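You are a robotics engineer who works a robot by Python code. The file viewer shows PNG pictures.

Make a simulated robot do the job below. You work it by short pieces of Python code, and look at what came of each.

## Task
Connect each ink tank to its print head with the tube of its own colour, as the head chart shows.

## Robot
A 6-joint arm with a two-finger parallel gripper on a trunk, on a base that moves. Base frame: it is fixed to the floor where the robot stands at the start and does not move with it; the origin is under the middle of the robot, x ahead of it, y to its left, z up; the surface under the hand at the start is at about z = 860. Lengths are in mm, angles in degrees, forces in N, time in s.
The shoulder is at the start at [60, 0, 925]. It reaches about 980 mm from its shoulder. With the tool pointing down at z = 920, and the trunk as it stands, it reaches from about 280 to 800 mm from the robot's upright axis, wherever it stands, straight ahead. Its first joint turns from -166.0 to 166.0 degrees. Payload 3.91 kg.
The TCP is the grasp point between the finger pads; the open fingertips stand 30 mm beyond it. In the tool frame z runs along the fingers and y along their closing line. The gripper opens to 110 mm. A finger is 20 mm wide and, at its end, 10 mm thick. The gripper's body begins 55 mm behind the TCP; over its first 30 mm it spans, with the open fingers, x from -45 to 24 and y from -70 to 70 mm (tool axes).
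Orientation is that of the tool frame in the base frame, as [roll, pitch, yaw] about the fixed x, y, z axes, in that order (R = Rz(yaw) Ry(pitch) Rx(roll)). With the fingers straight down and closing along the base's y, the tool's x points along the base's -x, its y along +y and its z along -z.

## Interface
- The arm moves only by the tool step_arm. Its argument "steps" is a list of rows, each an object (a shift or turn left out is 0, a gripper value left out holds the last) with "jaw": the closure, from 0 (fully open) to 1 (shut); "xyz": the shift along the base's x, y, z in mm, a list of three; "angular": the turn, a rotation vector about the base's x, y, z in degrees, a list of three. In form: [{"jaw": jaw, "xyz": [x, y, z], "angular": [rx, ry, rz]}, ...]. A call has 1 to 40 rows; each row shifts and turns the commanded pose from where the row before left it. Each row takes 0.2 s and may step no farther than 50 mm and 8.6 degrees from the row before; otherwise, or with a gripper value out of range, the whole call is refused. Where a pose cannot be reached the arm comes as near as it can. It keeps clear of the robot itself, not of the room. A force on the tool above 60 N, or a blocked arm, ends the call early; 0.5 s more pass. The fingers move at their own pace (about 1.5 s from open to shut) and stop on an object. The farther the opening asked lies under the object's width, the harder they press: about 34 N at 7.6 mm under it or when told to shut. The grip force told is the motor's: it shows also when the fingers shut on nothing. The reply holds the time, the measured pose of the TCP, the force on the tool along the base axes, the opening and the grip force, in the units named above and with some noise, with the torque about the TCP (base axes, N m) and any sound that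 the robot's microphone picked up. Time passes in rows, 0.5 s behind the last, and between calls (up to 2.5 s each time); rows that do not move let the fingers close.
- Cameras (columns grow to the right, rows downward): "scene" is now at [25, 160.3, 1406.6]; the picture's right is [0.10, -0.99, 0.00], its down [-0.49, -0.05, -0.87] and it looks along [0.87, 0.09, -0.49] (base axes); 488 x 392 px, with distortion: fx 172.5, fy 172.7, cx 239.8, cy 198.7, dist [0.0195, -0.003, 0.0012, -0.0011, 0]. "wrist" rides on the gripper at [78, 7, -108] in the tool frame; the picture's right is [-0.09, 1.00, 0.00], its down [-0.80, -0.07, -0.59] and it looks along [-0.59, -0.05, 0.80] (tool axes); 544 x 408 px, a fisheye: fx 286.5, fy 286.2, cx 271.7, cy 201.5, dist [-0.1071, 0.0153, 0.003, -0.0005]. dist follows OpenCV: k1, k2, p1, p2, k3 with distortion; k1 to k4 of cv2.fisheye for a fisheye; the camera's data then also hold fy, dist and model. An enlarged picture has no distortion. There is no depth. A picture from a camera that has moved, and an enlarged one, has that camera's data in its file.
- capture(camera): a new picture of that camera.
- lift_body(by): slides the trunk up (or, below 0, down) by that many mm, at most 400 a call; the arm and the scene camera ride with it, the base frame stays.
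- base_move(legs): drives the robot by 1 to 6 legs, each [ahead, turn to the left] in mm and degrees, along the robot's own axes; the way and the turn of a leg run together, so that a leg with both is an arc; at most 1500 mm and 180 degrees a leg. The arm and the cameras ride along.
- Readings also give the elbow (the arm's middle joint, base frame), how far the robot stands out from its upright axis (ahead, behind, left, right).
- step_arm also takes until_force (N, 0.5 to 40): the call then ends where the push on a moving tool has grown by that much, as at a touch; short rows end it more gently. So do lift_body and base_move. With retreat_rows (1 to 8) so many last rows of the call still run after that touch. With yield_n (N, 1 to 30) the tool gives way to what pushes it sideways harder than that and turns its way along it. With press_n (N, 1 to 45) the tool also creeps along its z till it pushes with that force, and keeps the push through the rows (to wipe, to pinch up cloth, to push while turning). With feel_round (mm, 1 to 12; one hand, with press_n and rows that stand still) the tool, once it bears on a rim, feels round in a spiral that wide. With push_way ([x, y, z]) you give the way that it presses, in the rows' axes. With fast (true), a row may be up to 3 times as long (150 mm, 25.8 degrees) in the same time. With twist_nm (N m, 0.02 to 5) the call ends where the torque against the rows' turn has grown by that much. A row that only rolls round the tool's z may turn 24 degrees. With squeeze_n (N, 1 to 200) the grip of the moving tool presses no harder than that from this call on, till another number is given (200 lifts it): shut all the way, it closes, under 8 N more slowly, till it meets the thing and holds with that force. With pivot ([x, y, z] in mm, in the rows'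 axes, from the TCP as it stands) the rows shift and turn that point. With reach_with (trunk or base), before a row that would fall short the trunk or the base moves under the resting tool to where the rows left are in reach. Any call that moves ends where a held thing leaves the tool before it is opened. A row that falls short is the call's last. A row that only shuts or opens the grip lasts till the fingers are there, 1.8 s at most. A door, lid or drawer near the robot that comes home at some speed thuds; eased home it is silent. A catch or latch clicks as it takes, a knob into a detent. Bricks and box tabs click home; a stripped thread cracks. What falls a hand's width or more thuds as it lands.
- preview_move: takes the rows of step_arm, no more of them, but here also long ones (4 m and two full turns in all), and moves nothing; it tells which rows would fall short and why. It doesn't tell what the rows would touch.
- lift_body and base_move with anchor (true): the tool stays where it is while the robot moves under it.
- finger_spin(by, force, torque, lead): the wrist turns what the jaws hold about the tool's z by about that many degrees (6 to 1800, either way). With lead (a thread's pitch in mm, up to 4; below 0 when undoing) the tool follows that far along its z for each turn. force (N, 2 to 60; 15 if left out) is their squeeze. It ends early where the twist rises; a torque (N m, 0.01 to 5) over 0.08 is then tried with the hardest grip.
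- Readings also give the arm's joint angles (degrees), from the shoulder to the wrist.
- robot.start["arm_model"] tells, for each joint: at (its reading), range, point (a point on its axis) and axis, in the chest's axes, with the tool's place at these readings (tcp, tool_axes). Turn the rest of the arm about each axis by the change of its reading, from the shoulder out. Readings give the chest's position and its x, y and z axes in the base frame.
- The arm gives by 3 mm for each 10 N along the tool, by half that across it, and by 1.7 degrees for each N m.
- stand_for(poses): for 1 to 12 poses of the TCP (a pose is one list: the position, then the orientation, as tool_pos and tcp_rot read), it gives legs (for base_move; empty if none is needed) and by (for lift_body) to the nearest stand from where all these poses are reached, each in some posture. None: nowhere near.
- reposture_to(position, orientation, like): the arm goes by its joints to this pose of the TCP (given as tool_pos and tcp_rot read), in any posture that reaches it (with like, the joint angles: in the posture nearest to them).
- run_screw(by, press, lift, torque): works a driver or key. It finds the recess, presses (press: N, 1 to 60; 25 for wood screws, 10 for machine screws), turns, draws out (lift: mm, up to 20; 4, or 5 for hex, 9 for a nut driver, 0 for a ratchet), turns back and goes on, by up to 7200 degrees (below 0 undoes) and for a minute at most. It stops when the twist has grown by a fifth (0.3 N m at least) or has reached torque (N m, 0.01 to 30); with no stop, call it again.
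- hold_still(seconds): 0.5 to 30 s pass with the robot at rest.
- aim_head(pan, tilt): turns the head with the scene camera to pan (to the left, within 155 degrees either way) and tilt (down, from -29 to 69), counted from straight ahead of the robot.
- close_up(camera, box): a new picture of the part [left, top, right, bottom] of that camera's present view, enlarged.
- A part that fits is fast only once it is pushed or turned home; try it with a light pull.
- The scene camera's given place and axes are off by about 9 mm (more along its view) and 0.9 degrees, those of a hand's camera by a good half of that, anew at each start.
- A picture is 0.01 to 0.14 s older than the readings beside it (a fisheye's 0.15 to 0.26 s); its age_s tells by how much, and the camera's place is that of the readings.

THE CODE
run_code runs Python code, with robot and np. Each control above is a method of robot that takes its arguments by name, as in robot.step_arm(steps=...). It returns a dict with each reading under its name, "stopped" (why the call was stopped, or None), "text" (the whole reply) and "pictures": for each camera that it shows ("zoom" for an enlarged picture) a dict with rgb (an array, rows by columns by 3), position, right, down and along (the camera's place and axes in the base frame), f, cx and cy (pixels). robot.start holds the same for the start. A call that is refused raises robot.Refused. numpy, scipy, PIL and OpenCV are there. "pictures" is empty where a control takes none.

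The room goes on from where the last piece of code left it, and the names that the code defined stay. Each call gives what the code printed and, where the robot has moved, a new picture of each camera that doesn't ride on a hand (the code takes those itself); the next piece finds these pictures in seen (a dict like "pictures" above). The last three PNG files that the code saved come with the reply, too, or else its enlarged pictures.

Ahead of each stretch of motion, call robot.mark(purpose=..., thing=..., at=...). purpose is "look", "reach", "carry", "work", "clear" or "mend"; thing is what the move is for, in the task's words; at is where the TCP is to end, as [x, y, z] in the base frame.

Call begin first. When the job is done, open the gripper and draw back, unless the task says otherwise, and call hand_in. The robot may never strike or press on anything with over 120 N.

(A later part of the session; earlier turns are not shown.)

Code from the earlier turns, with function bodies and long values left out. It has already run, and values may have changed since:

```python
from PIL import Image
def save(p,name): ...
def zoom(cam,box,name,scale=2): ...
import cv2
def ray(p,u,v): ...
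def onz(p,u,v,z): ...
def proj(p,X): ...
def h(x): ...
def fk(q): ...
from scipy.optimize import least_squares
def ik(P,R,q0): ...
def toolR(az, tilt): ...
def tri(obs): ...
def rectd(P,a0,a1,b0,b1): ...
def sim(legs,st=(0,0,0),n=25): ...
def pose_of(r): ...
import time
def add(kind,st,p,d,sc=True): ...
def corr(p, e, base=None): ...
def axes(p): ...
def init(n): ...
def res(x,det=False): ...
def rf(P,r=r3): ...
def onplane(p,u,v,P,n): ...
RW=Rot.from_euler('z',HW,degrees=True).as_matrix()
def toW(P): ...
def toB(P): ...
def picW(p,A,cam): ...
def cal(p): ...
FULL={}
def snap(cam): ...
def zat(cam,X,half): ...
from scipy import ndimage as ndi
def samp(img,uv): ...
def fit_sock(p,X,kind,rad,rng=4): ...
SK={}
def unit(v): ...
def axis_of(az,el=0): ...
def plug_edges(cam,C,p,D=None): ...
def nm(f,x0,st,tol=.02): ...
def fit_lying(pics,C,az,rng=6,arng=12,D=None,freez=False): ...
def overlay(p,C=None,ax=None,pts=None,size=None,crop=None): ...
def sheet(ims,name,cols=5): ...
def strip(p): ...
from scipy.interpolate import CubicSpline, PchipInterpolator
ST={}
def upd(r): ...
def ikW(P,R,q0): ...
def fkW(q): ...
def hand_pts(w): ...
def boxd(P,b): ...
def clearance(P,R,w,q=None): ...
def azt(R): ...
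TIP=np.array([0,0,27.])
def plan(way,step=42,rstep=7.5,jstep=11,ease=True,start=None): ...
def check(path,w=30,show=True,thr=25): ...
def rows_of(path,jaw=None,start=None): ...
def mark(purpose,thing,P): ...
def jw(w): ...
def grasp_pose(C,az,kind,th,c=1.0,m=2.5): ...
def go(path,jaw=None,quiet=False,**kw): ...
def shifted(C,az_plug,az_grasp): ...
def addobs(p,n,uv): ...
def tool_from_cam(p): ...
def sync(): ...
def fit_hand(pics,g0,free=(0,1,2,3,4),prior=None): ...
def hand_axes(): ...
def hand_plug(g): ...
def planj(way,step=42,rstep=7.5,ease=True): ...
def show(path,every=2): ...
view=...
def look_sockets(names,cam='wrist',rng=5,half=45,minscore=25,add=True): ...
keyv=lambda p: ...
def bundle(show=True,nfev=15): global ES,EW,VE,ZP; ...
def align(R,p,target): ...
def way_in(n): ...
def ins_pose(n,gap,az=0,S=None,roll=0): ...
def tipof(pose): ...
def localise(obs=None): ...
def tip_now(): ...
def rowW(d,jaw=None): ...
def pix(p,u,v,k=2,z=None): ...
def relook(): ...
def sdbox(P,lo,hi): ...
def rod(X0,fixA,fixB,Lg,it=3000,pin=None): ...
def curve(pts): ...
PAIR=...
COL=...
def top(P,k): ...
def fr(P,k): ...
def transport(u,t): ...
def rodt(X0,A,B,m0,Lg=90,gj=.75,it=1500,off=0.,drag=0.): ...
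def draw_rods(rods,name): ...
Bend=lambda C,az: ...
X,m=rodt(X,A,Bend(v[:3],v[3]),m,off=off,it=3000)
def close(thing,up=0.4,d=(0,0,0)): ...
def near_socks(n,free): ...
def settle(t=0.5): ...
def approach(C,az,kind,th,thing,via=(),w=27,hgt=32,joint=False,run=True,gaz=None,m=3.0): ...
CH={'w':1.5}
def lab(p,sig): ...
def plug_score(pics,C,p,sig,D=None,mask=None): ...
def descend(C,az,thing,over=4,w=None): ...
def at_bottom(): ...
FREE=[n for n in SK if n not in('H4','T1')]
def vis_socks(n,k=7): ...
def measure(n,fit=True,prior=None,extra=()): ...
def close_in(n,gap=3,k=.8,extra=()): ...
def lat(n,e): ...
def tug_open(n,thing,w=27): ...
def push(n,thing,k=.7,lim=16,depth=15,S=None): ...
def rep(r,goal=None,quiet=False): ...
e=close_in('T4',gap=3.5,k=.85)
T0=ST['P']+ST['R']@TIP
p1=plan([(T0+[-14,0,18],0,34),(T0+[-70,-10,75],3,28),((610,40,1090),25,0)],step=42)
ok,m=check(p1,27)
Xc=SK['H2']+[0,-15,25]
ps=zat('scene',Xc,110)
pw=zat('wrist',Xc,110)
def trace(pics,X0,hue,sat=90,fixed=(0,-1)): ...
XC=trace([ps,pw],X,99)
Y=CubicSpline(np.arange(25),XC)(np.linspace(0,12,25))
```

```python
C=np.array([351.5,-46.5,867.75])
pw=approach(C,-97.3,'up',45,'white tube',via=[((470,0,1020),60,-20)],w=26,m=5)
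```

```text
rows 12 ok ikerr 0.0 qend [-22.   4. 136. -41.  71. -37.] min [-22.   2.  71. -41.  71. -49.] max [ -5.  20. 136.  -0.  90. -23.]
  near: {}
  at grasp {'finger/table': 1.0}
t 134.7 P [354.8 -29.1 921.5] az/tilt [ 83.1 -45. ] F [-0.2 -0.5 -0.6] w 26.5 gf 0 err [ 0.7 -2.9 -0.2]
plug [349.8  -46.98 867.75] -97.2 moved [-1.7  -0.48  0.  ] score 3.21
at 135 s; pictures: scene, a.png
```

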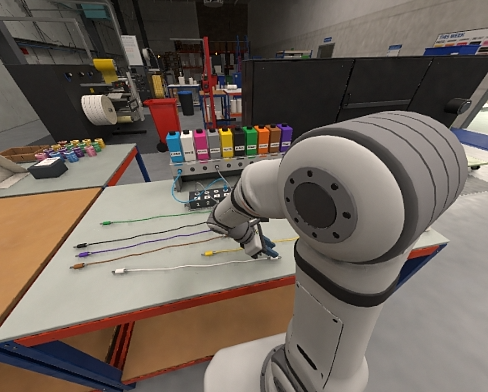

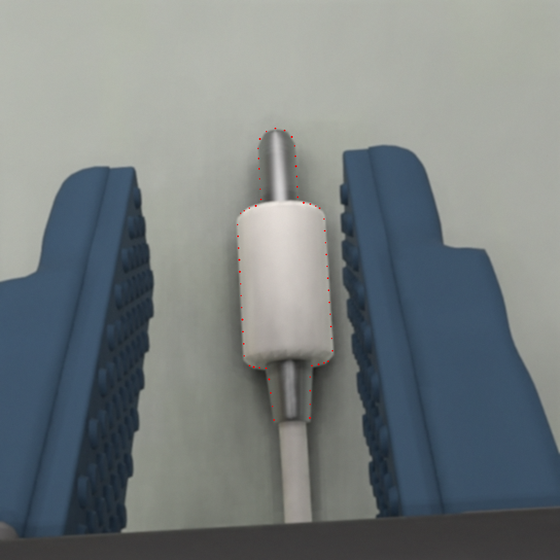

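```python
r=descend(ST['C'],ST['az'],'white tube'); g0=at_bottom(); close('white tube',up=0.2); print(ST['g'])
Sf=SK['H2']+[-40,-4,0]; pre=ins_pose('H2',7,az=0,S=Sf); T=tipof(pre); T0=ST['P']+ST['R']@TIP
path=planj([(T0+[3,3,60],83,-44),((460,30,1105),),((630,130,1075),0,38),(T+[-8,0,45],0,44),(T,pre[1])],step=40); ok,m=check(path,14); show(path,3)
if ok and 12<ST['w']<15:
    mark('carry','white tube',ins_pose('H2',-15)[0]); r=go(path+[path[-1]]); settle(); snap('scene')
    e=measure('H2'); Image.fromarray(FULL['wrist']['rgb']).resize((816,612),Image.LANCZOS).save('b.png')
```

```text
['a touch in row 5; it went on from row 10'] [-0.2  0.1  1. ]
lowest corner 862.2 pos err [-0.07  0.37  1.83]
plug in hand: along 3.0 up 0.7 y 0.3 az -97.2 score 3.37
t 139.2 P [351.8 -27.6 890.1] az/tilt [ 83.1 -44.8] F [ 0.   0.5 -0.1] w 13.2 gf 34
[3.01 0.3  0.   0.   0.  ]
rows 24 ok ikerr 0.0 qend [-19.  19. 106. -48.  17.  59.] min [-22. -17. 100. -48.  17. -41.] max [-18.  19. 137. -17.  74.  59.]
  near: {'finger/table': 16.8}
[359. -37. 942.] z [-0.06 -0.66 -0.75] plug [-0.14 -0.99 -0.06]
[390. -17. 987.] z [ 0.11 -0.53 -0.84] plug [-0.22 -0.94 -0.28]
[ 419.    1. 1034.] z [ 0.29 -0.41 -0.86] plug [-0.24 -0.83 -0.51]
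[ 449.   21. 1087.] z [ 0.47 -0.28 -0.84] plug [-0.19 -0.66 -0.73]
[ 502.   59. 1131.] z [ 0.6  -0.15 -0.79] plug [-0.11 -0.41 -0.9 ]
[ 597.  113. 1106.] z [ 0.62 -0.03 -0.79] plug [-0.12 -0.11 -0.99]
[ 669.  146. 1023.] z [ 0.67 -0.   -0.74] plug [-0.05  0.02 -1.  ]
[690. 153. 951.] z [ 0.71  0.   -0.71] plug [-0.  0. -1.]
t 144.5 P [666.9 153.5 969.8] az/tilt [ 0.1 44.8] F [-0.1  0.1 -0.2] w 13.2 gf 34 err [-3.8  1.  -0.6]
H5 [ 1.6 -1.6  0. ] 64 11.6  | H6 [ 1.6 -2.1  0. ] 82 11.61  | H7 [ 1.6 -2.5  0. ] 80 11.6  | H8 [ 1.6 -2.9  0. ] 81 11.59  | T9 [ 0.  -0.2  0.3] 47 11.4  | T10 [ 0.  -0.3  0.3] 47 11.38  | 
g [2.58 0.37 0.15 0.11 0.  ] 3.08
localised by [ 0.05  0.39 -1.  ] [-0.16 -0.   -0.02]
tip - socket [-43.39  -2.15   6.43]
at 145 s; pictures: scene, a.png, b.png
```

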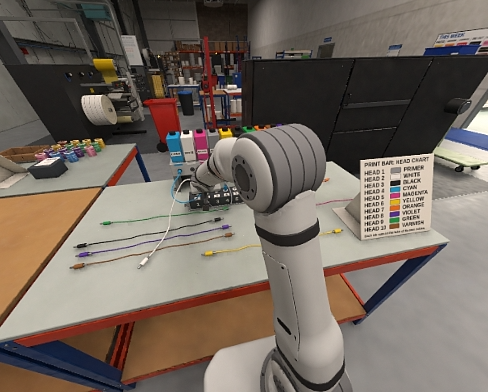

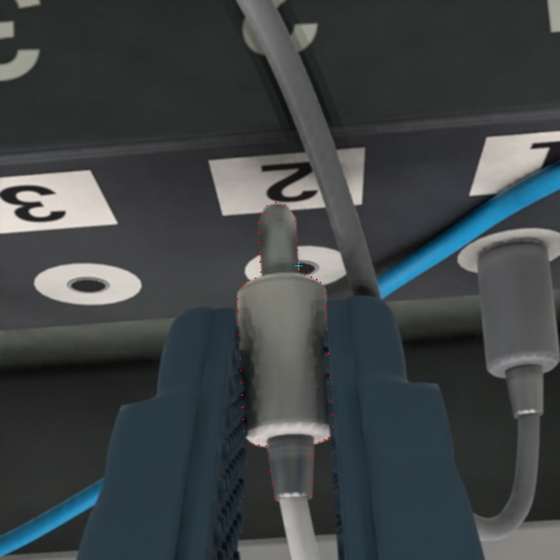

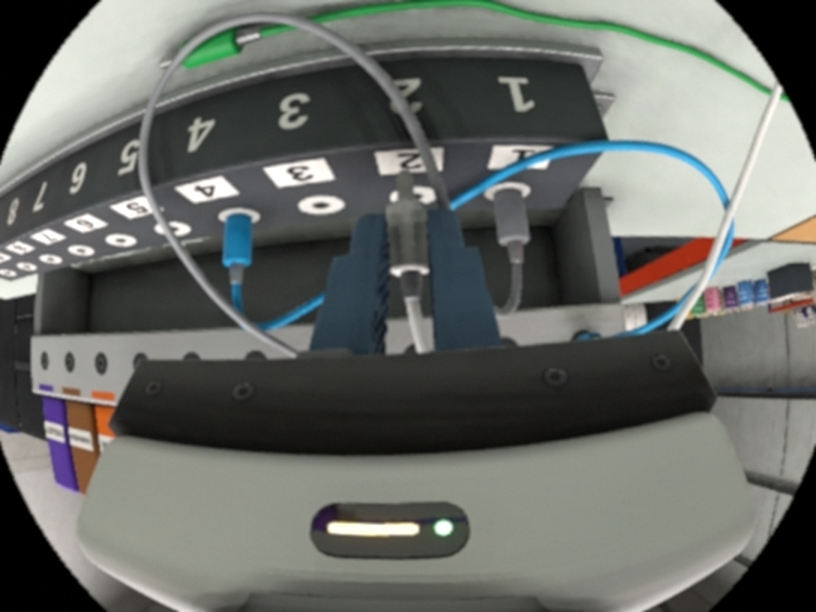

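```python
p3=zat('wrist',SK['H2']+[0,-10,25],110); c3=cal(p3)
# cyan pixels of the low view, matched against the earlier scene view
def skel(p,hue,sat=110):
    hsv=cv2.cvtColor(p['rgb'],cv2.COLOR_RGB2HSV); m=(abs((hsv[...,0].astype(int)-hue+90)%180-90)<6)&(hsv[...,1]>sat)&(hsv[...,2]>95)
    return m
m1=skel(ps,99); d1=ndi.distance_transform_edt(m1); m3=skel(p3,99); d3=ndi.distance_transform_edt(m3)
ridge=(d3>=ndi.maximum_filter(d3,(9,1)))&(d3>1.5); vs,us=np.nonzero(ridge); out=[]
for u in range(0,544,12):
    for v in vs[us==u][:3]:
        o,d=ray(c3,u,v); t=np.arange(120,260,.5); Q=o+t[:,None]*d; sc=samp(d1,proj(cal(ps),Q))
        if sc.max()>1.5: out.append(Q[sc.argmax()]-SK['H2'])
print(np.round(np.array(out)).astype(int).tolist())
overlay(p3,size=600).save('a.png')
```

```text
[[-2, -94, 8], [-3, -93, 8], [-3, -93, 9], [10, -93, 6], [10, -93, 6], [10, -93, 7], [19, -76, 56], [24, -72, 53], [22, -71, 53], [27, -65, 49], [29, -59, 45], [-2, 20, 6], [-7, 25, 5], [-12, 31, 3], [-14, 31, 4], [-21, 35, 4], [-28, 39, 4], [-34, 43, 4], [-39, 47, 4], [-42, 52, 3], [-44, 51, 4], [-48, 54, 5], [-50, 58, 5], [-53, 62, 6], [-54, 66, 5], [-57, 69, 5], [-57, 73, 5], [-58, 77, 5], [-58, 82, 4], [-61, 80, 6], [-61, 84, 5], [-62, 88, 5]]
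at 145 s; pictures: a.png
```

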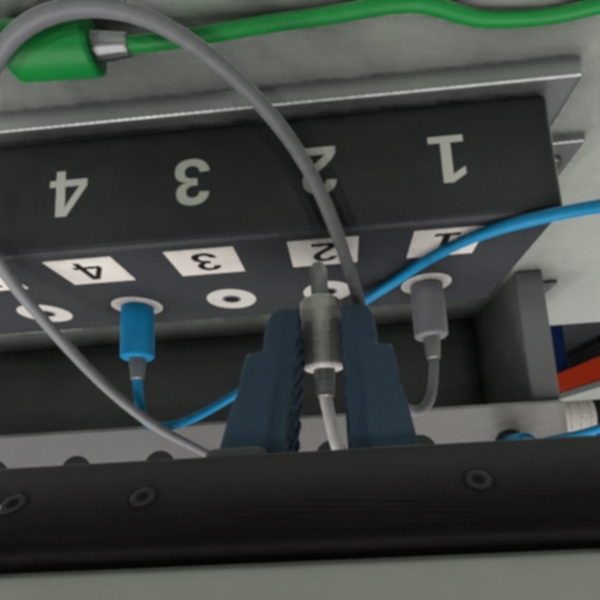

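```python
pre=ins_pose('H2',4,az=0); d=pre[0]-ST['P']
path=[(ST['P']+d*f+[0,0,up],pre[1]) for f,up in((.15,1),(.45,3),(.78,3),(.96,1),(1,0),(1,0))]
r=go(path); settle(); e=measure('H2',fit=False,extra=['H3'])
```

```text
t 146.4 P [714.5 154.  966.6] az/tilt [-0.3 45.3] F [-0.4 -0.6 -0.2] w 13.2 gf 34 err [ 3.7 -2.4 -0.3]
H2 [ 2.  -0.1  0. ] 30 11.6  | H3 [ 2.1 -0.7  0. ] 68 11.6  | H5 [ 2.3 -1.9  0. ] 57 11.69  | H6 [ 2.4 -2.5  0. ] 86 11.66  | H7 [ 2.5 -3.3  0. ] 77 11.66  | T8 [0.  1.  0.7] 48 11.35  | T9 [0.  1.2 0.8] 46 11.36  | 
localised by [-0.44  0.06 -0.96] [-0.13 -0.03  0.03]
tip - socket [ 2.54 -0.98  3.21]
at 147 s; pictures: scene, a.png
```

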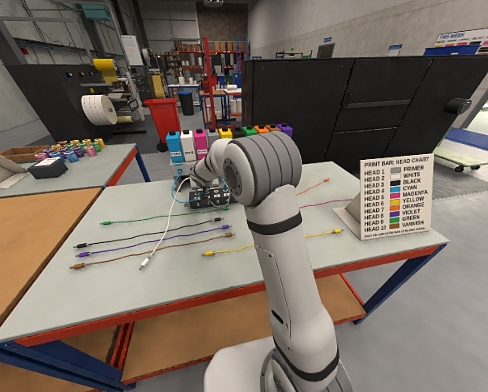

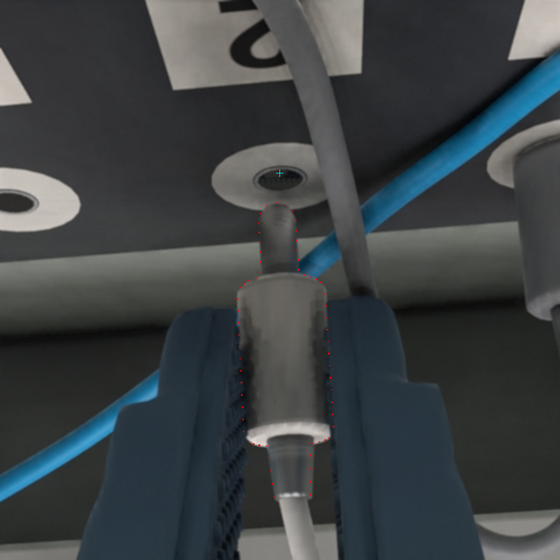

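```python
e=close_in('H2',gap=2.5,k=.8,extra=['H3'])
if lat('H2',e)<1.8:
    r=push('H2','white tube into head 2')
    settle(); Ct=ST['P']+ST['R']@[0,0,27]; overlay(zat('wrist',Ct,35),size=500).save('b.png'); print(ST['r'].get('heard'))
```

```text
H2 [ 0.8 -0.4  0. ] 31 11.5  | H3 [ 0.9 -0.4  0. ] 73 11.53  | H5 [ 1.  -0.8  0. ] 67 11.56  | H6 [ 1.2 -1.2  0. ] 83 11.56  | H7 [ 1.4 -1.7  0. ] 82 11.58  | T8 [0.  0.5 0.4] 47 11.38  | T9 [0.  0.5 0.5] 43 11.39  | 
localised by [-0.65  0.28 -0.1 ] [-0.02  0.03  0.07]
tip - socket [ 1.17 -0.85  2.31]
t 150.6 P [710.1 155.8 949. ] az/tilt [-0.3 46.1] F [-0.1 -0.4 14.6] w 13.2 gf 34 err [-0.9 -0.4  9.7] {'heard': 'snap'}
F [-0.1 -0.4 14.6] heard snap 
tip - socket [ -0.03  -1.54 -13.96]
None
at 151 s; pictures: scene, a.png, b.png
```

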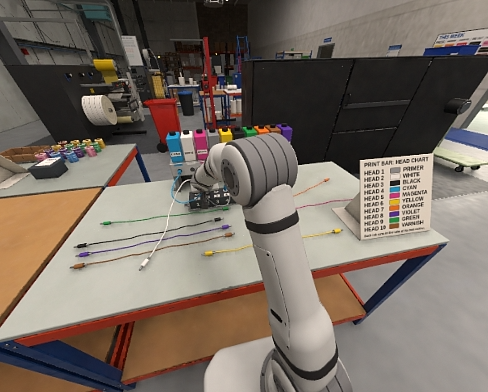

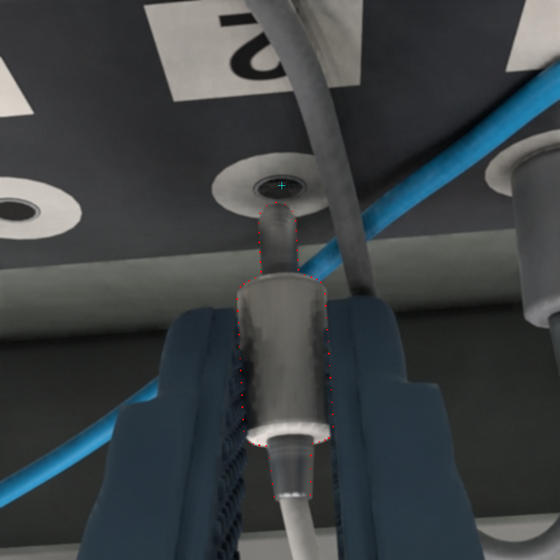

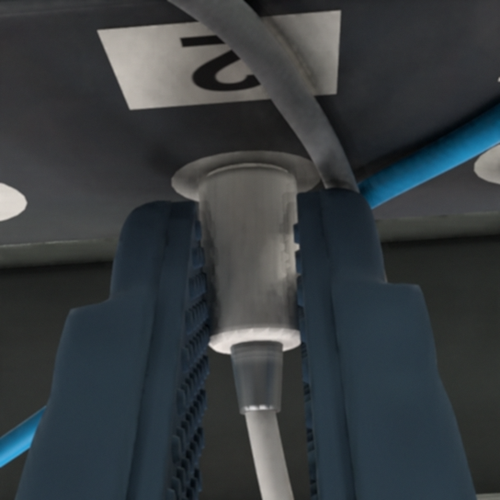

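```python
def tug_open(n,thing,w=27):
    d=way_in(n); f=max(0,-ST['F']@d); back=(f+3.5)/1.7 if n[0]=='H' else (f/3+2.2)
    mark('work',thing,ST['P']); r=robot.step_arm(steps=[rowW(-d*back),{},{},{}]); upd(r); Fm=RW.T@r['mean force']; sync()
    print('pull %.1f N'%(Fm@d),'heard',r.get('heard'),'tip - socket',tip_now()-SK[n])
    if (tip_now()-SK[n])@d<12.5: print('CAME OUT'); return False
    mark('clear',thing,ST['P']+[-50,0,40]); r=robot.step_arm(steps=[rowW(d*1.2,jaw=jw(w)),{'jaw':jw(w)}]); upd(r); sync()
    Ct=ST['P']+ST['R']@[0,0,27]; overlay(zat('wrist',Ct,40),pts=[SK[n]],size=400).save('c.png')
    if n in FREE: FREE.remove(n)
    return True
ok=tug_open('H2','white tube',w=24)
snap('scene'); C=pix(FULL['scene'],143,263,1); ps=zat('scene',C,130); c,a,s=fit_lying([ps],C,135,8,24); print(c,a,s); overlay(ps,c,axis_of(a)).save('a.png')
```

```text
pull 3.5 N heard None tip - socket [ -0.46   0.6  -13.66]
[426.37 388.77 867.75] 152.9559289995981 3.6458920357573743
at 153 s; pictures: scene, c.png, a.png
```

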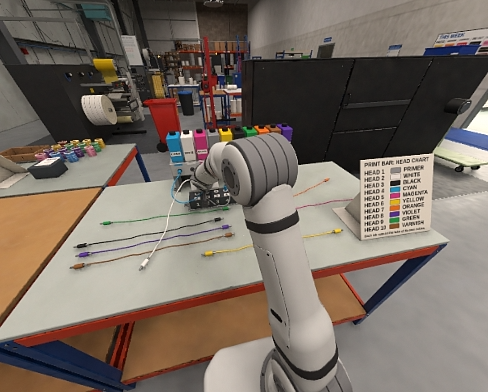

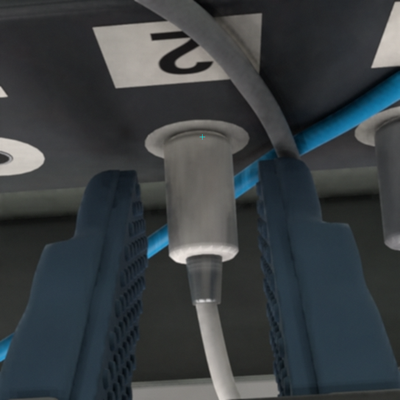

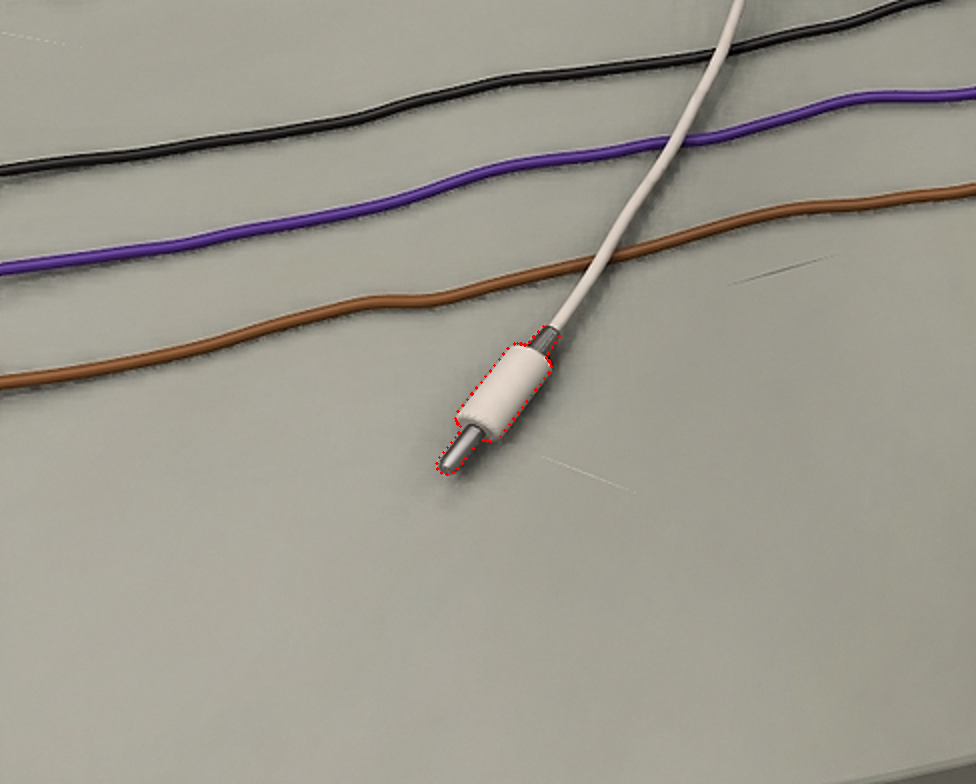

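```python
T0=ST['P']+ST['R']@TIP
pw=approach(c,a,'down',38,'white tube',via=[(T0+[-14,-1,8],0,45),(T0+[-62,-6,55],3,43),((540,230,1060),70,25)],w=28,gaz=a-6,m=3.5)
```

```text
rows 26 ok ikerr 0.0 qend [ -34.   32.   90.   35.   79. -128.] min [ -34.    7.   90.  -45.   17. -128.] max [-16.  32. 107.  35.  79.  57.]
  near: {'finger/bar': 16.3}
  at grasp {'finger/table': 1.0}
t 158.6 P [438.5 379.2 920.9] az/tilt [146.9  38. ] F [ 0.1 -0.4 -0.1] w 28.0 gf 0 err [-2.3 -0.6 -2.3]
plug [427.56 389.83 867.75] 153.4 moved [1.19 1.06 0.  ] score 3.13
at 159 s; pictures: scene, a.png
```

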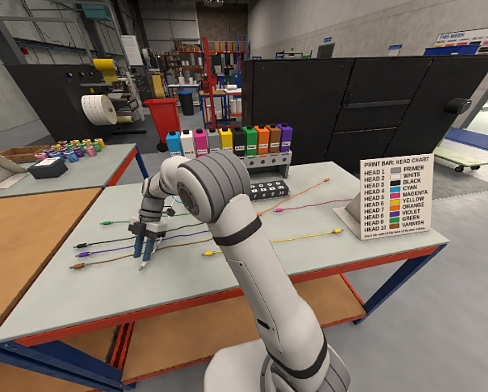

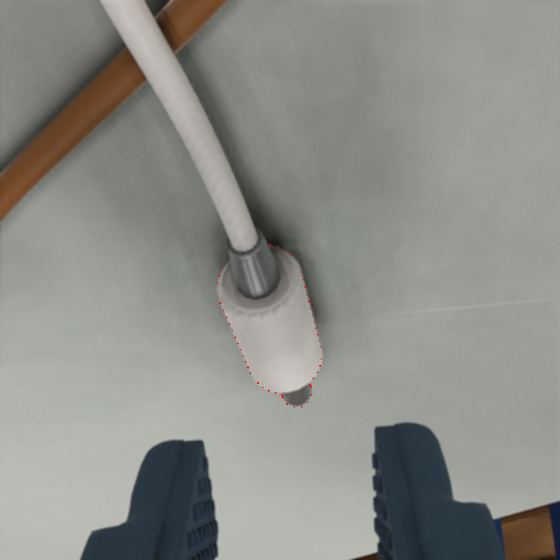

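```python
def tank_carry(n,thing,via,side=0,joint=False):
    pre=ins_pose(n,13); T=tipof(pre); th=ST['th']
    path=(planj if joint else plan)(list(via)+[(T+[-70,12*side,42],4*side,th),(T+[-25,0,3],0,th),(T,pre[1])],step=40); ok,m=check(path,14)
    if ok and 12<ST['w']<15 and min(m.values())>3:
        mark('carry',thing,ins_pose(n,-15)[0]); go(path+[path[-1]]); settle()
        e=measure(n,prior=[1.5,.8,.5,2,2]); Image.fromarray(FULL['wrist']['rgb']).resize((816,612),Image.LANCZOS).save('b.png'); return e
r=descend(ST['C'],ST['az'],'white tube'); g0=at_bottom(); close('white tube',up=0.2)
T0=ST['P']+ST['R']@TIP
e=tank_carry('T2','white tube',[(T0+[14,-8,50],143,38),((570,320,1040),75,38)],side=1)
```

```text
['a touch in row 5; it went on from row 10'] [-0.1  0.4  0.1]
lowest corner 859.4 pos err [ 2.97 -0.   -0.99]
plug in hand: along 3.1 up 0.7 y 1.5 az 152.6 score 2.71
t 163.1 P [443.8 378.9 891.3] az/tilt [147.6  37.9] F [0.7 0.  0.3] w 13.4 gf 34
rows 25 ok ikerr 0.0 qend [-21.  36.  68. -18.  41.  30.] min [ -33.   14.   68.  -20.   34. -129.] max [-21.  36.  94.  41.  80.  32.]
  near: {'finger/table': 15.9}
t 168.6 P [ 786.5  212.5 1012.5] az/tilt [ 0.1 38.4] F [-0.9  0.7  0.1] w 13.4 gf 34 err [ 2.2  0.3 -0.2]
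T5 [ 0.  -1.3 -0.3] 46 11.43  | T6 [ 0.  -1.5 -0.3] 47 11.42  | H3 [-0.3 -0.9  0. ] 72 11.51  | 
g [2.21 0.29 0.29 1.14 0.64] 3.27
localised by [0.05 0.95 0.24] [-0.08  0.07  0.03]
tip - socket [-12.32   1.78   0.04]
at 169 s; pictures: scene, a.png, b.png
```

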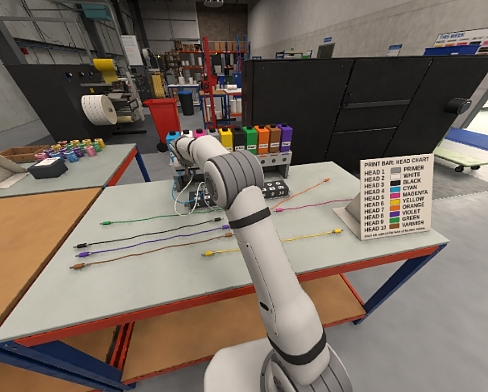

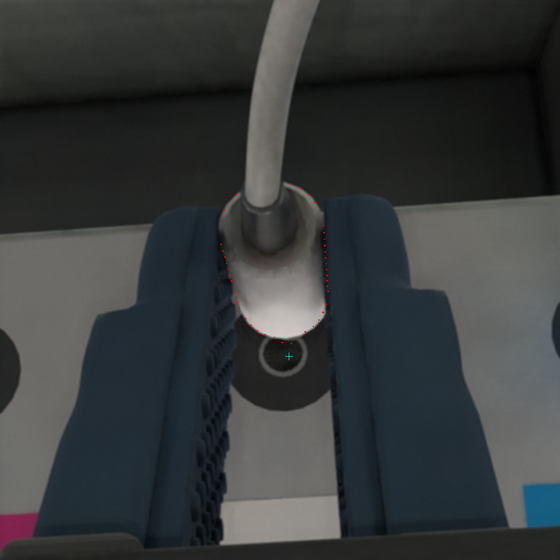

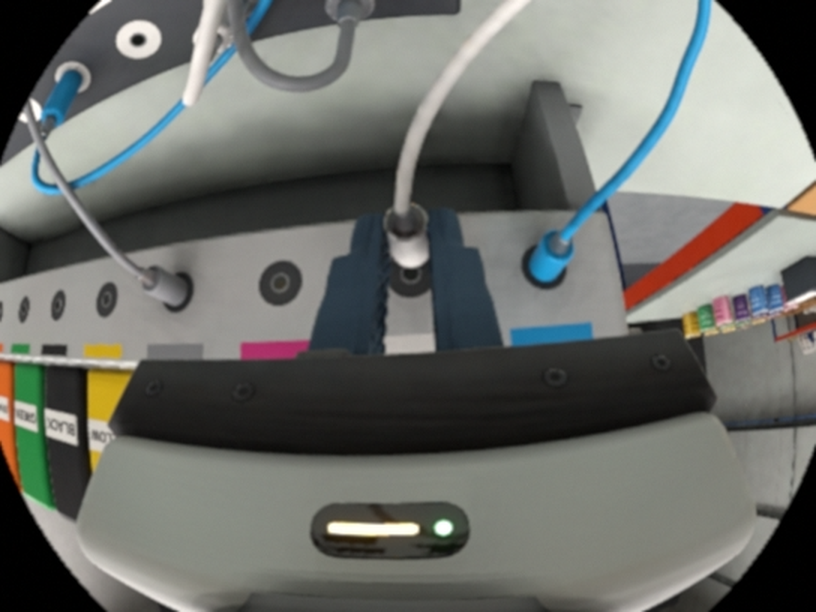

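```python
def finish(n,thing,extra=(),w=27,k=.7,gap=3.5):
    e=close_in(n,gap=gap,k=k,extra=extra)
    if lat(n,e)>1.8: e=close_in(n,gap=2.5,k=.75,extra=extra)
    if lat(n,e)>1.8: print('not lined up'); return False
    r=push(n,thing)
    if r.get('heard')!='snap':
        settle(); print('no snap yet',ST['r'].get('heard'),tip_now()-SK[n]); Ct=ST['P']+ST['R']@[0,0,27]; overlay(zat('wrist',Ct,35),size=500).save('b.png'); return False
    return tug_open(n,thing,w)
ok=finish('T2','white tube into the white tank',extra=['T3'])
```

```text
T3 [0.  0.5 0.5] 41 11.47  | T5 [ 0.  -0.2  0.6] 44 11.47  | T6 [ 0.  -0.7  0.6] 43 11.47  | H3 [-0.5 -0.2  0. ] 69 11.61  | 
localised by [ 0.77 -0.73 -0.83] [-0.09  0.03  0.05]
tip - socket [-4.65  0.32  0.04]
t 173.6 P [ 814.5  211.1 1014.2] az/tilt [-1.3 35.7] F [-4.2 -1.6  0.4] w 13.4 gf 34 err [-6.2 -1.2  0.8] STOPPED: stopped in row 12: the force on the tool changed by as much as was asked; the commanded po {'heard': 'snap'}
F [-4.2 -1.6  0.4] heard snap stopped in row 12: t
tip - socket [15.33 -1.03  0.64]
pull 3.0 N heard None tip - socket [14.06  0.03  0.55]
at 175 s; pictures: scene, a.png, c.png
```

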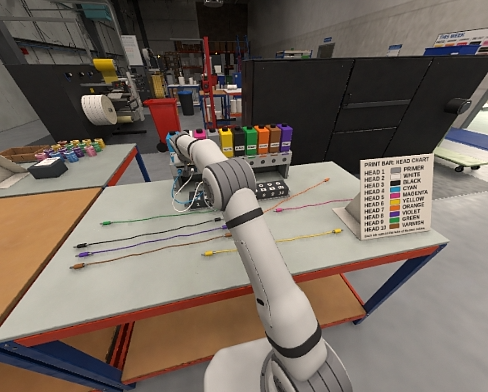

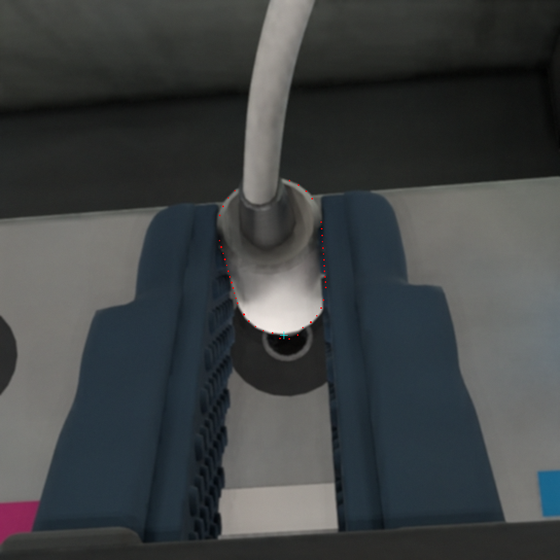

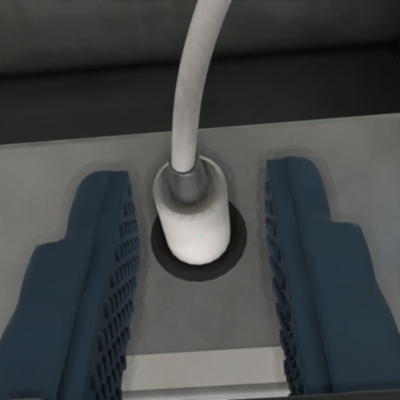

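```python
def final_loop(c,first,side):
    """side=+1: the free end lay to the left of the first socket, -1: to the right"""
    hn,tn=PAIR[c]; Hs,Ts=SK[hn],SK[tn]; Z=np.array([0,0,1.]); EX=np.array([1.,0,0])
    if first=='H':
        A=(Hs+[0,0,36],Z,EX); C=np.array([540,Hs[1]+side*310,867.7]); az=side*115
        X0=curve([A[0],A[0]+[-15,15*side,45],A[0]+[-70,70*side,10],np.r_[610,Hs[1]+side*170,865],Bend(C,az)[0]])
        end=lambda v:Bend(v[:3],v[3])
        K=np.array([np.r_[C,az],np.r_[(C[:2]+Ts[:2])/2-[40,0],1050,az/2],np.r_[Ts+[-95,0,35],0],np.r_[Ts-[13,0,0],0]])
    else:
        A=(Ts-[36,0,0],-EX,Z); C=np.array([560,Ts[1]+side*320,867.7]); az=side*110
        X0=curve([A[0],A[0]+[-60,10*side,-15],np.r_[670,Ts[1]+side*90,915],np.r_[600,Ts[1]+side*190,865],Bend(C,az)[0]])
        def end(v):
            R=toolR(v[3],v[4]); p=R@[.7071,0,.7071]; n=R@[.7071,0,-.7071]; return (v[:3]-23*p,-p,n)
        K=np.array([np.r_[C,az-180*side,-45],np.r_[(C[:2]+Hs[:2])/2,1030,(az-180*side)/2,5],np.r_[Hs+[-20,0,80],0,42],np.r_[Hs+[0,0,13],0,45]])
    f=PchipInterpolator(np.arange(4),K); B=end(K[0])
    X,_=rod(X0,A[:2],B[:2],90,it=600); _,off=rodt(X,A,B,0,it=1,gj=0); m=0
    for s in np.linspace(0,3,19): X,m=rodt(X,A,end(f(s)),m,off=off,it=200,drag=.02)
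    X,m=rodt(X,A,end(K[-1]),m,off=off,it=1200); return X,np.degrees(m)
t0=time.time(); SIM={}
for key in [('magenta','T',-1),('magenta','H',-1),('black','T',1),('black','H',1),('violet','T',1),('violet','H',1)]:
    SIM[key]=final_loop(*key); print(key,round(SIM[key][1]),round(time.time()-t0))
a=draw_rods([(v[0],COL[k[0]],3) for k,v in SIM.items() if k[1]=='T'],'a.png'); b=draw_rods([(v[0],COL[k[0]],3) for k,v in SIM.items() if k[1]=='H'],'a.png'); sheet([a,b],'a.png')
```

```text
('magenta', 'T', -1) 182 7
('magenta', 'H', -1) 271 13
('black', 'T', 1) -193 19
('black', 'H', 1) -271 25
('violet', 'T', 1) -161 31
('violet', 'H', 1) -285 37
at 175 s; pictures: a.png
```

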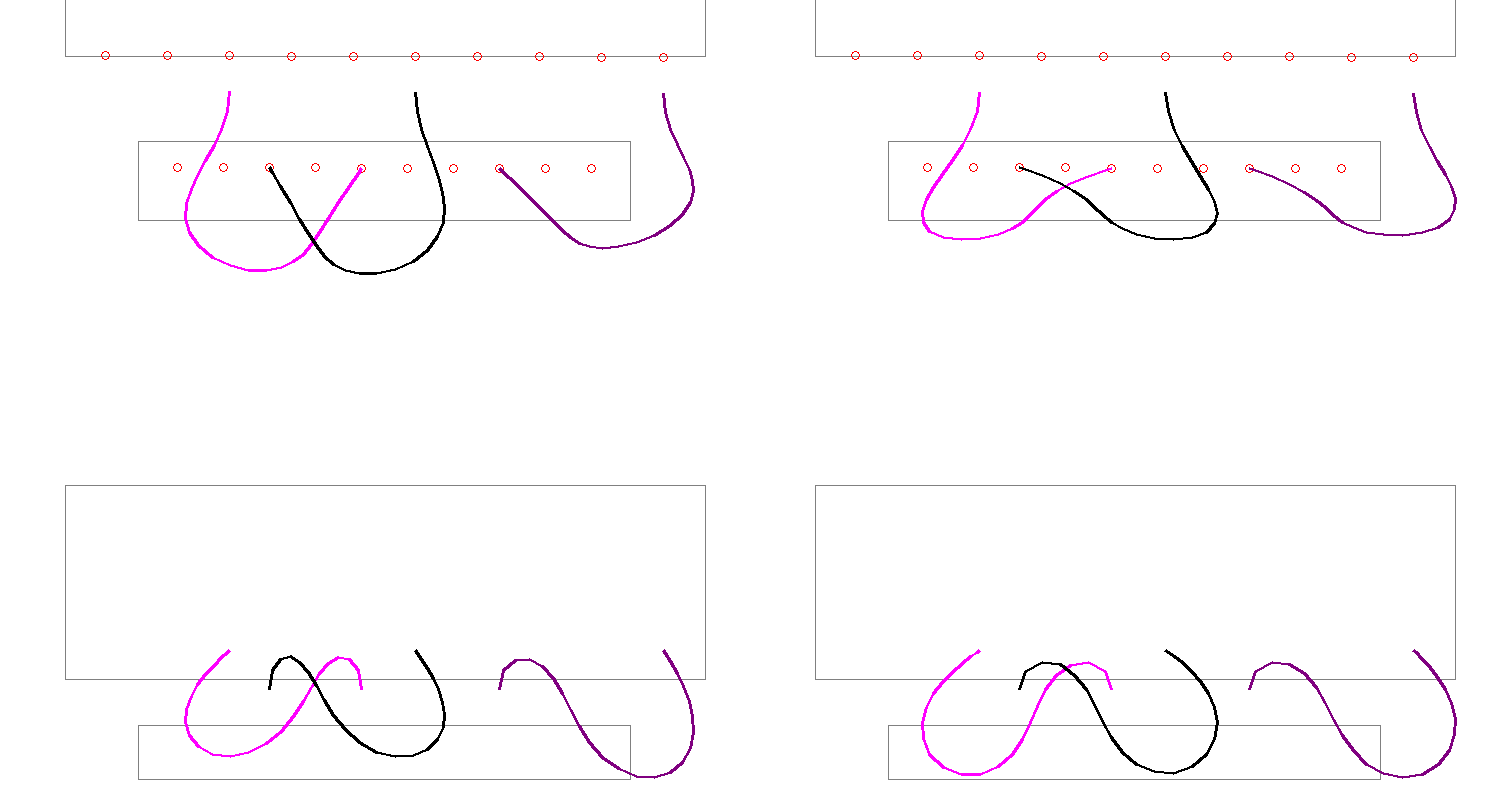

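```python
def leave_tank():
    T0=ST['P']+ST['R']@TIP; th=azt(ST['R'])[1]
    return [(T0+[-14,0,18],0,th),(T0+[-65,0,80],0,th-3)]
C=np.array([584.5,-160.5,867.75])
pw=approach(C,90.5,'up',43,'magenta tube',via=leave_tank()+[((620,-20,1050),-55,-5)],w=26,m=5)
snap('scene'); v1=view([140,120,320,265],'b.png')
```

```text
rows 21 ok ikerr 0.0 qend [30. 37. 82. 35. 88. 48.] min [-21.  24.  59. -16.  47.  25.] max [30. 40. 82. 35. 91. 53.]
  near: {'finger/rack': 14.4, 'arm/chart': 22.4}
  at grasp {'finger/table': 1.0, 'body/bar': 24.7}
t 180.1 P [ 582.4 -180.1  924.8] az/tilt [-89.5 -43.2] F [ 0.5 -0.  -0.6] w 25.5 gf 0 err [-2.3  0.4  2.6]
plug [ 581.56 -160.69  867.75] 90.6 moved [-2.94 -0.19  0.  ] score 4.50
at 181 s; pictures: scene, a.png, b.png
```

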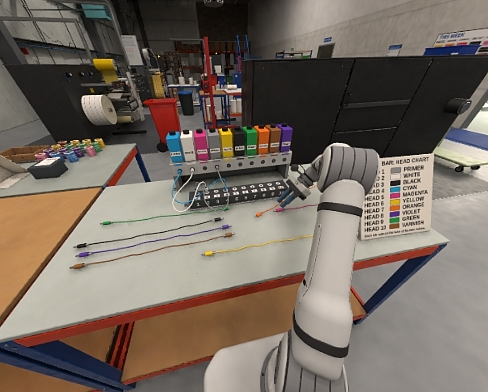

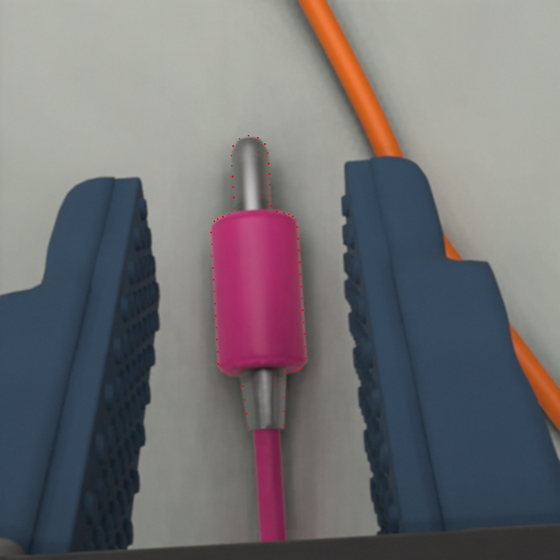

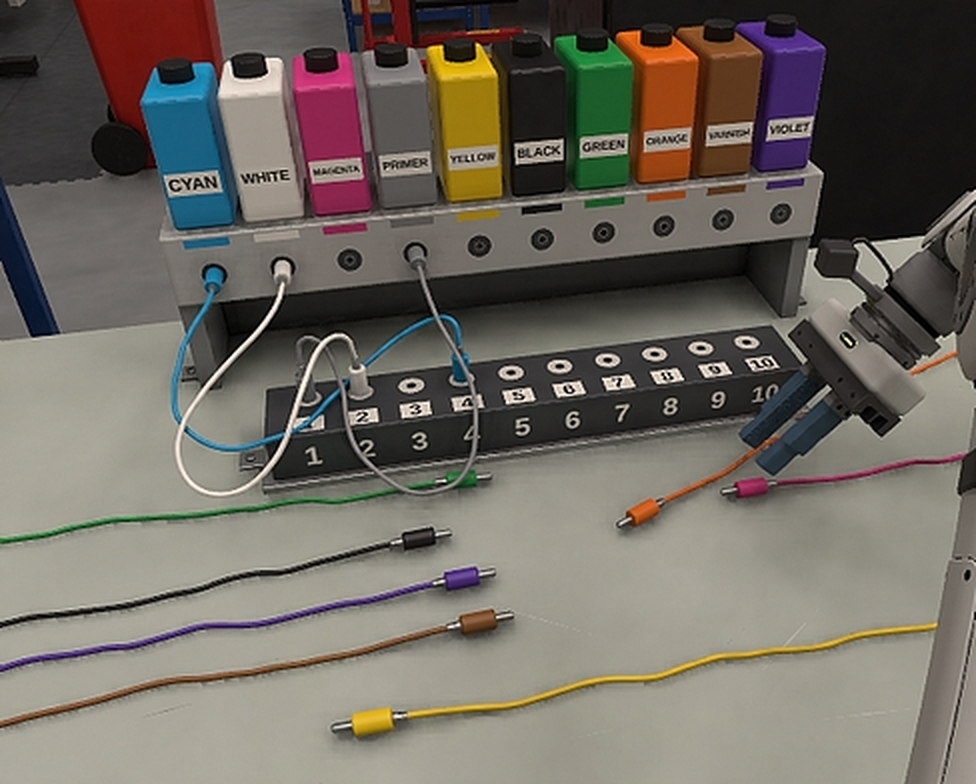

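```python
def head_carry(n,thing,via,az=0,front=25,prior=None,extra=()):
    pre=ins_pose(n,14,az=az); T=tipof(pre); tl=90-ST['th']
    path=planj(list(via)+[(T+[0,0,45]-front*axis_of(az),az,tl-2),(T,pre[1])],step=40); ok,m=check(path,14); show(path,4)
    if ok and 12<ST['w']<15 and min(m.values())>3:
        mark('carry',thing,ins_pose(n,-15,az=az)[0]); go(path+[path[-1]]); settle()
        e=measure(n,extra=[n]+list(extra),prior=prior); Image.fromarray(FULL['wrist']['rgb']).resize((816,612),Image.LANCZOS).save('b.png'); return e
r=descend(ST['C'],ST['az'],'magenta tube',w=22); g0=at_bottom(); close('magenta tube',up=0.2)
T0=ST['P']+ST['R']@TIP
e=head_carry('H5','magenta tube',[(T0+[0,5,50],-89,-42),((610,-70,1010),)],az=12)
```

```text
['a touch in row 5; it went on from row 10'] [ 0.7  0.7 -0.3]
lowest corner 861.9 pos err [1.16 1.71 1.45]
plug in hand: along 2.3 up 0.7 y -1.0 az 90.7 score 4.46
t 184.4 P [ 582.3 -181.5  891.2] az/tilt [-89.5 -43.2] F [ 0.  -0.3  0.3] w 13.4 gf 35
rows 22 ok ikerr 0.0 qend [  1.  20. 103.  44.  15. -53.] min [  1.  12.  82.  29.  15. -53.] max [ 30.  38. 103.  44.  88.  49.]
  near: {'finger/table': 17.4, 'arm/chart': 23.4}
[ 583. -156.  916.] z [-0.01  0.67 -0.74] plug [-0.01  1.   -0.01]
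[ 589. -114.  983.] z [ 0.16  0.51 -0.84] plug [-0.18  0.95 -0.27]
[ 600.  -79. 1009.] z [ 0.35  0.37 -0.86] plug [-0.27  0.77 -0.57]
[ 645.  -43. 1005.] z [ 0.5   0.25 -0.83] plug [-0.26  0.48 -0.84]
[ 691.    6. 1006.] z [ 0.65  0.17 -0.74] plug [-0.11  0.13 -0.99]
[730.  18. 958.] z [ 0.72  0.15 -0.68] plug [ 0.  0. -1.]
t 189.4 P [710.4  13.3 974.7] az/tilt [12.1 47.4] F [0.3 0.  0.2] w 13.4 gf 34 err [ 0.1 -0.6 -1.5]
H5 [1.9 0.8 0. ] 57 11.59  | H6 [1.9 0.4 0. ] 76 11.6  | H7 [2. 0. 0.] 77 11.62  | H3 [1.8 1.5 0. ] 75 11.59  | H8 [ 2.  -0.5  0. ] 80 11.62  | T7 [0.  0.8 0.5] 34 11.38  | T3 [0.  0.  0.3] 31 11.34  | 
g [ 2.15  0.3   0.17 -0.25  0.28] 3.5
localised by [-0.76 -0.65 -0.67] [-0.09  0.04  0.03]
tip - socket [-0.58  0.52 13.15]
at 190 s; pictures: scene, a.png, b.png
```

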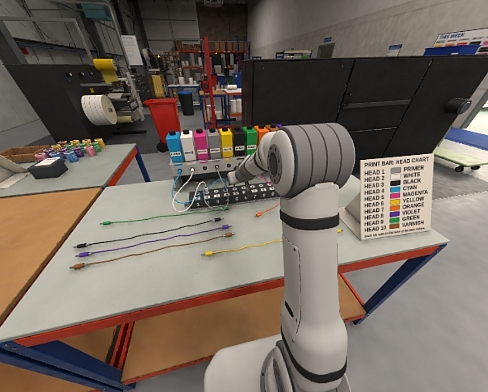

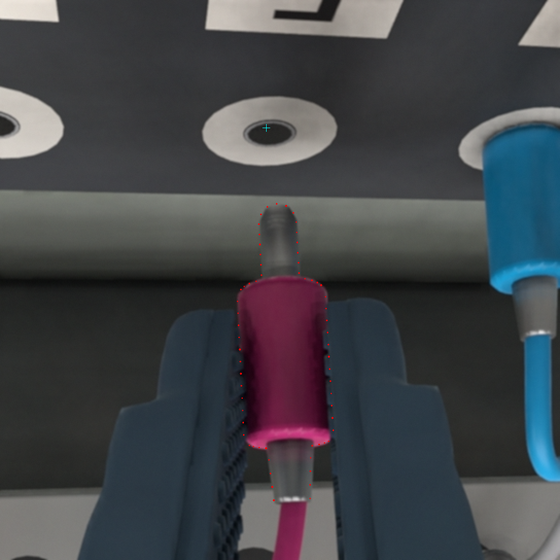

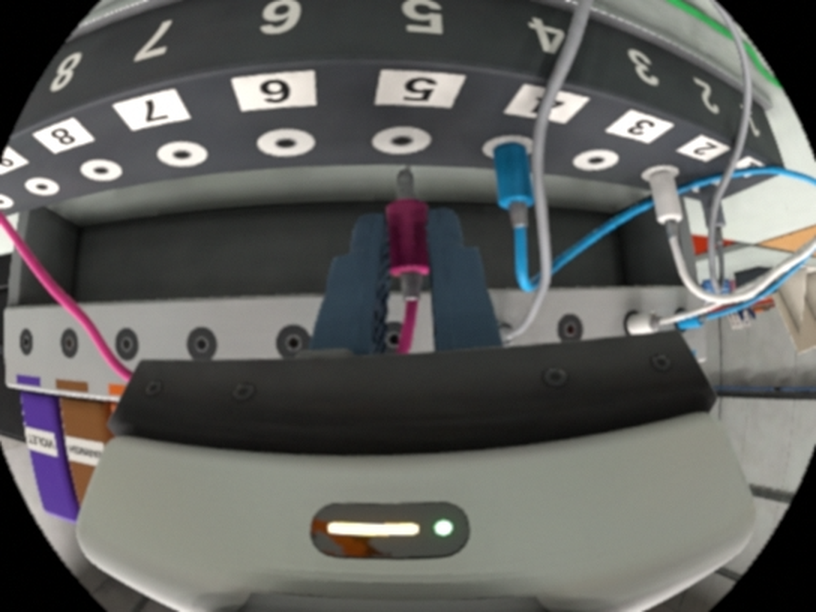

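```python
def leave_head(back=60,up=55):
    T0=ST['P']+ST['R']@TIP; az,tl=azt(ST['R']); f=axis_of(az)
    return [(T0-14*f+[0,0,8],az,tl),(T0-back*f+[0,0,up],az,tl-3)]
def lookpose(via,thing,w=27,joint=False):
    p1=(planj if joint else plan)(via); ok,m=check(p1,w)
    if ok and min(m.values())>2:
        mark('reach',thing,p1[-1][0]); go(p1+[p1[-1]],jaw=jw(w)); settle(); snap('scene')
        Image.fromarray(FULL['wrist']['rgb']).resize((816,612),Image.LANCZOS).save('b.png')
if finish('H5','magenta tube into head 5',extra=['H5'],w=25):
    lookpose(leave_head()+[((620,-270,1000),-68,30)],'magenta tube')
```

```text
H5 [1.9 0.7 0. ] 45 11.59  | H6 [1.8 0.3 0. ] 71 11.57  | H7 [ 1.9 -0.1  0. ] 82 11.6  | H3 [1.8 1.4 0. ] 73 11.59  | H8 [ 2.  -0.4  0. ] 78 11.6  | T3 [0.  0.1 0.2] 18 11.29 x | T9 [0.  1.3 0.3] 45 11.33  | 
localised by [-0.7  -0.4  -0.62] [-0.05 -0.06 -0.04]
tip - socket [ 0.42 -0.67  3.73]
t 194.5 P [709.6  13.6 948.7] az/tilt [12.2 47. ] F [-2.4  0.3  3.2] w 13.4 gf 34 err [-1.2  0.1 10. ] STOPPED: stopped in row 12: the force on the tool changed by as much as was asked; the commanded po {'heard': 'snap'}
F [-2.4  0.3  3.2] heard snap stopped in row 12: t
tip - socket [ -0.13  -0.52 -15.19]
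pull 2.1 N heard None tip - socket [ -0.11  -0.34 -13.88]
rows 17 ok ikerr 0.0 qend [ 16.  21.  88. -28.  54.  64.] min [  2.   8.  88. -28.  13. -63.] max [ 16.  21. 110.  53.  54.  64.]
  near: {'finger/bar': 14.3}
t 200.1 P [ 614.  -258.  1024.4] az/tilt [-68.1  29.9] F [-1.1 -0.9 -0.1] w 27.2 gf 0 err [-0.9 -0.6  1. ]
at 201 s; pictures: scene, a.png, c.png, b.png
```

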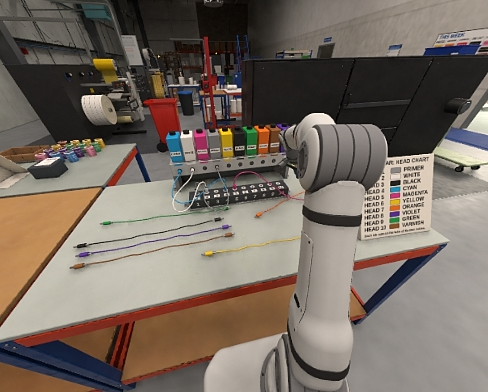

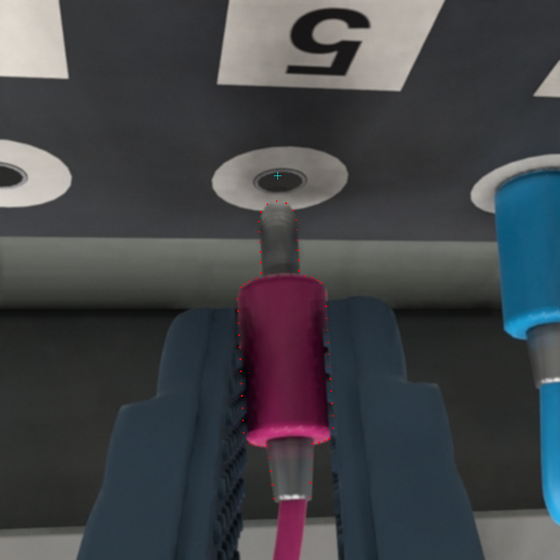

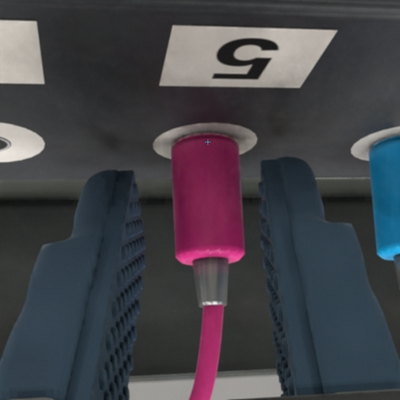

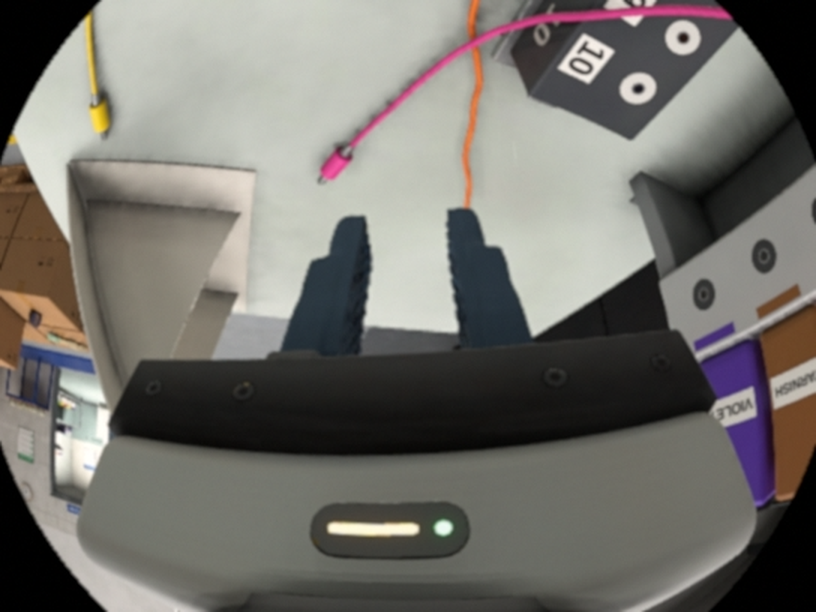

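```python
sync(); FW=FULL['wrist']
C=pix(FW,336,163,1.5); pw=zat('wrist',C,50); c,a,s=fit_lying([pw],C,-115,4,24); print(c,a,s)
print('chart corners',pix(FW,256,169,1.5,z=863),pix(FW,70,160,1.5,z=863))
pw=approach(c,a,'down',37,'magenta tube',w=27,gaz=a+8,m=3.5,run=False)
```

```text
[ 605.31 -379.67  867.75] -108.15416504266267 5.02249182595147
chart corners [ 543.74 -401.68  863.  ] [ 357.02 -394.61  863.  ]
rows 7 ok ikerr 0.0 qend [ 22.  37.  80. -42.  61.  98.] min [ 17.  22.  80. -42.  55.  67.] max [ 22.  37.  88. -30.  61.  98.]
  near: {}
  at grasp {'finger/table': 1.0, 'camera/bar': 16.3}
at 201 s; pictures: 567_zoom.png
```

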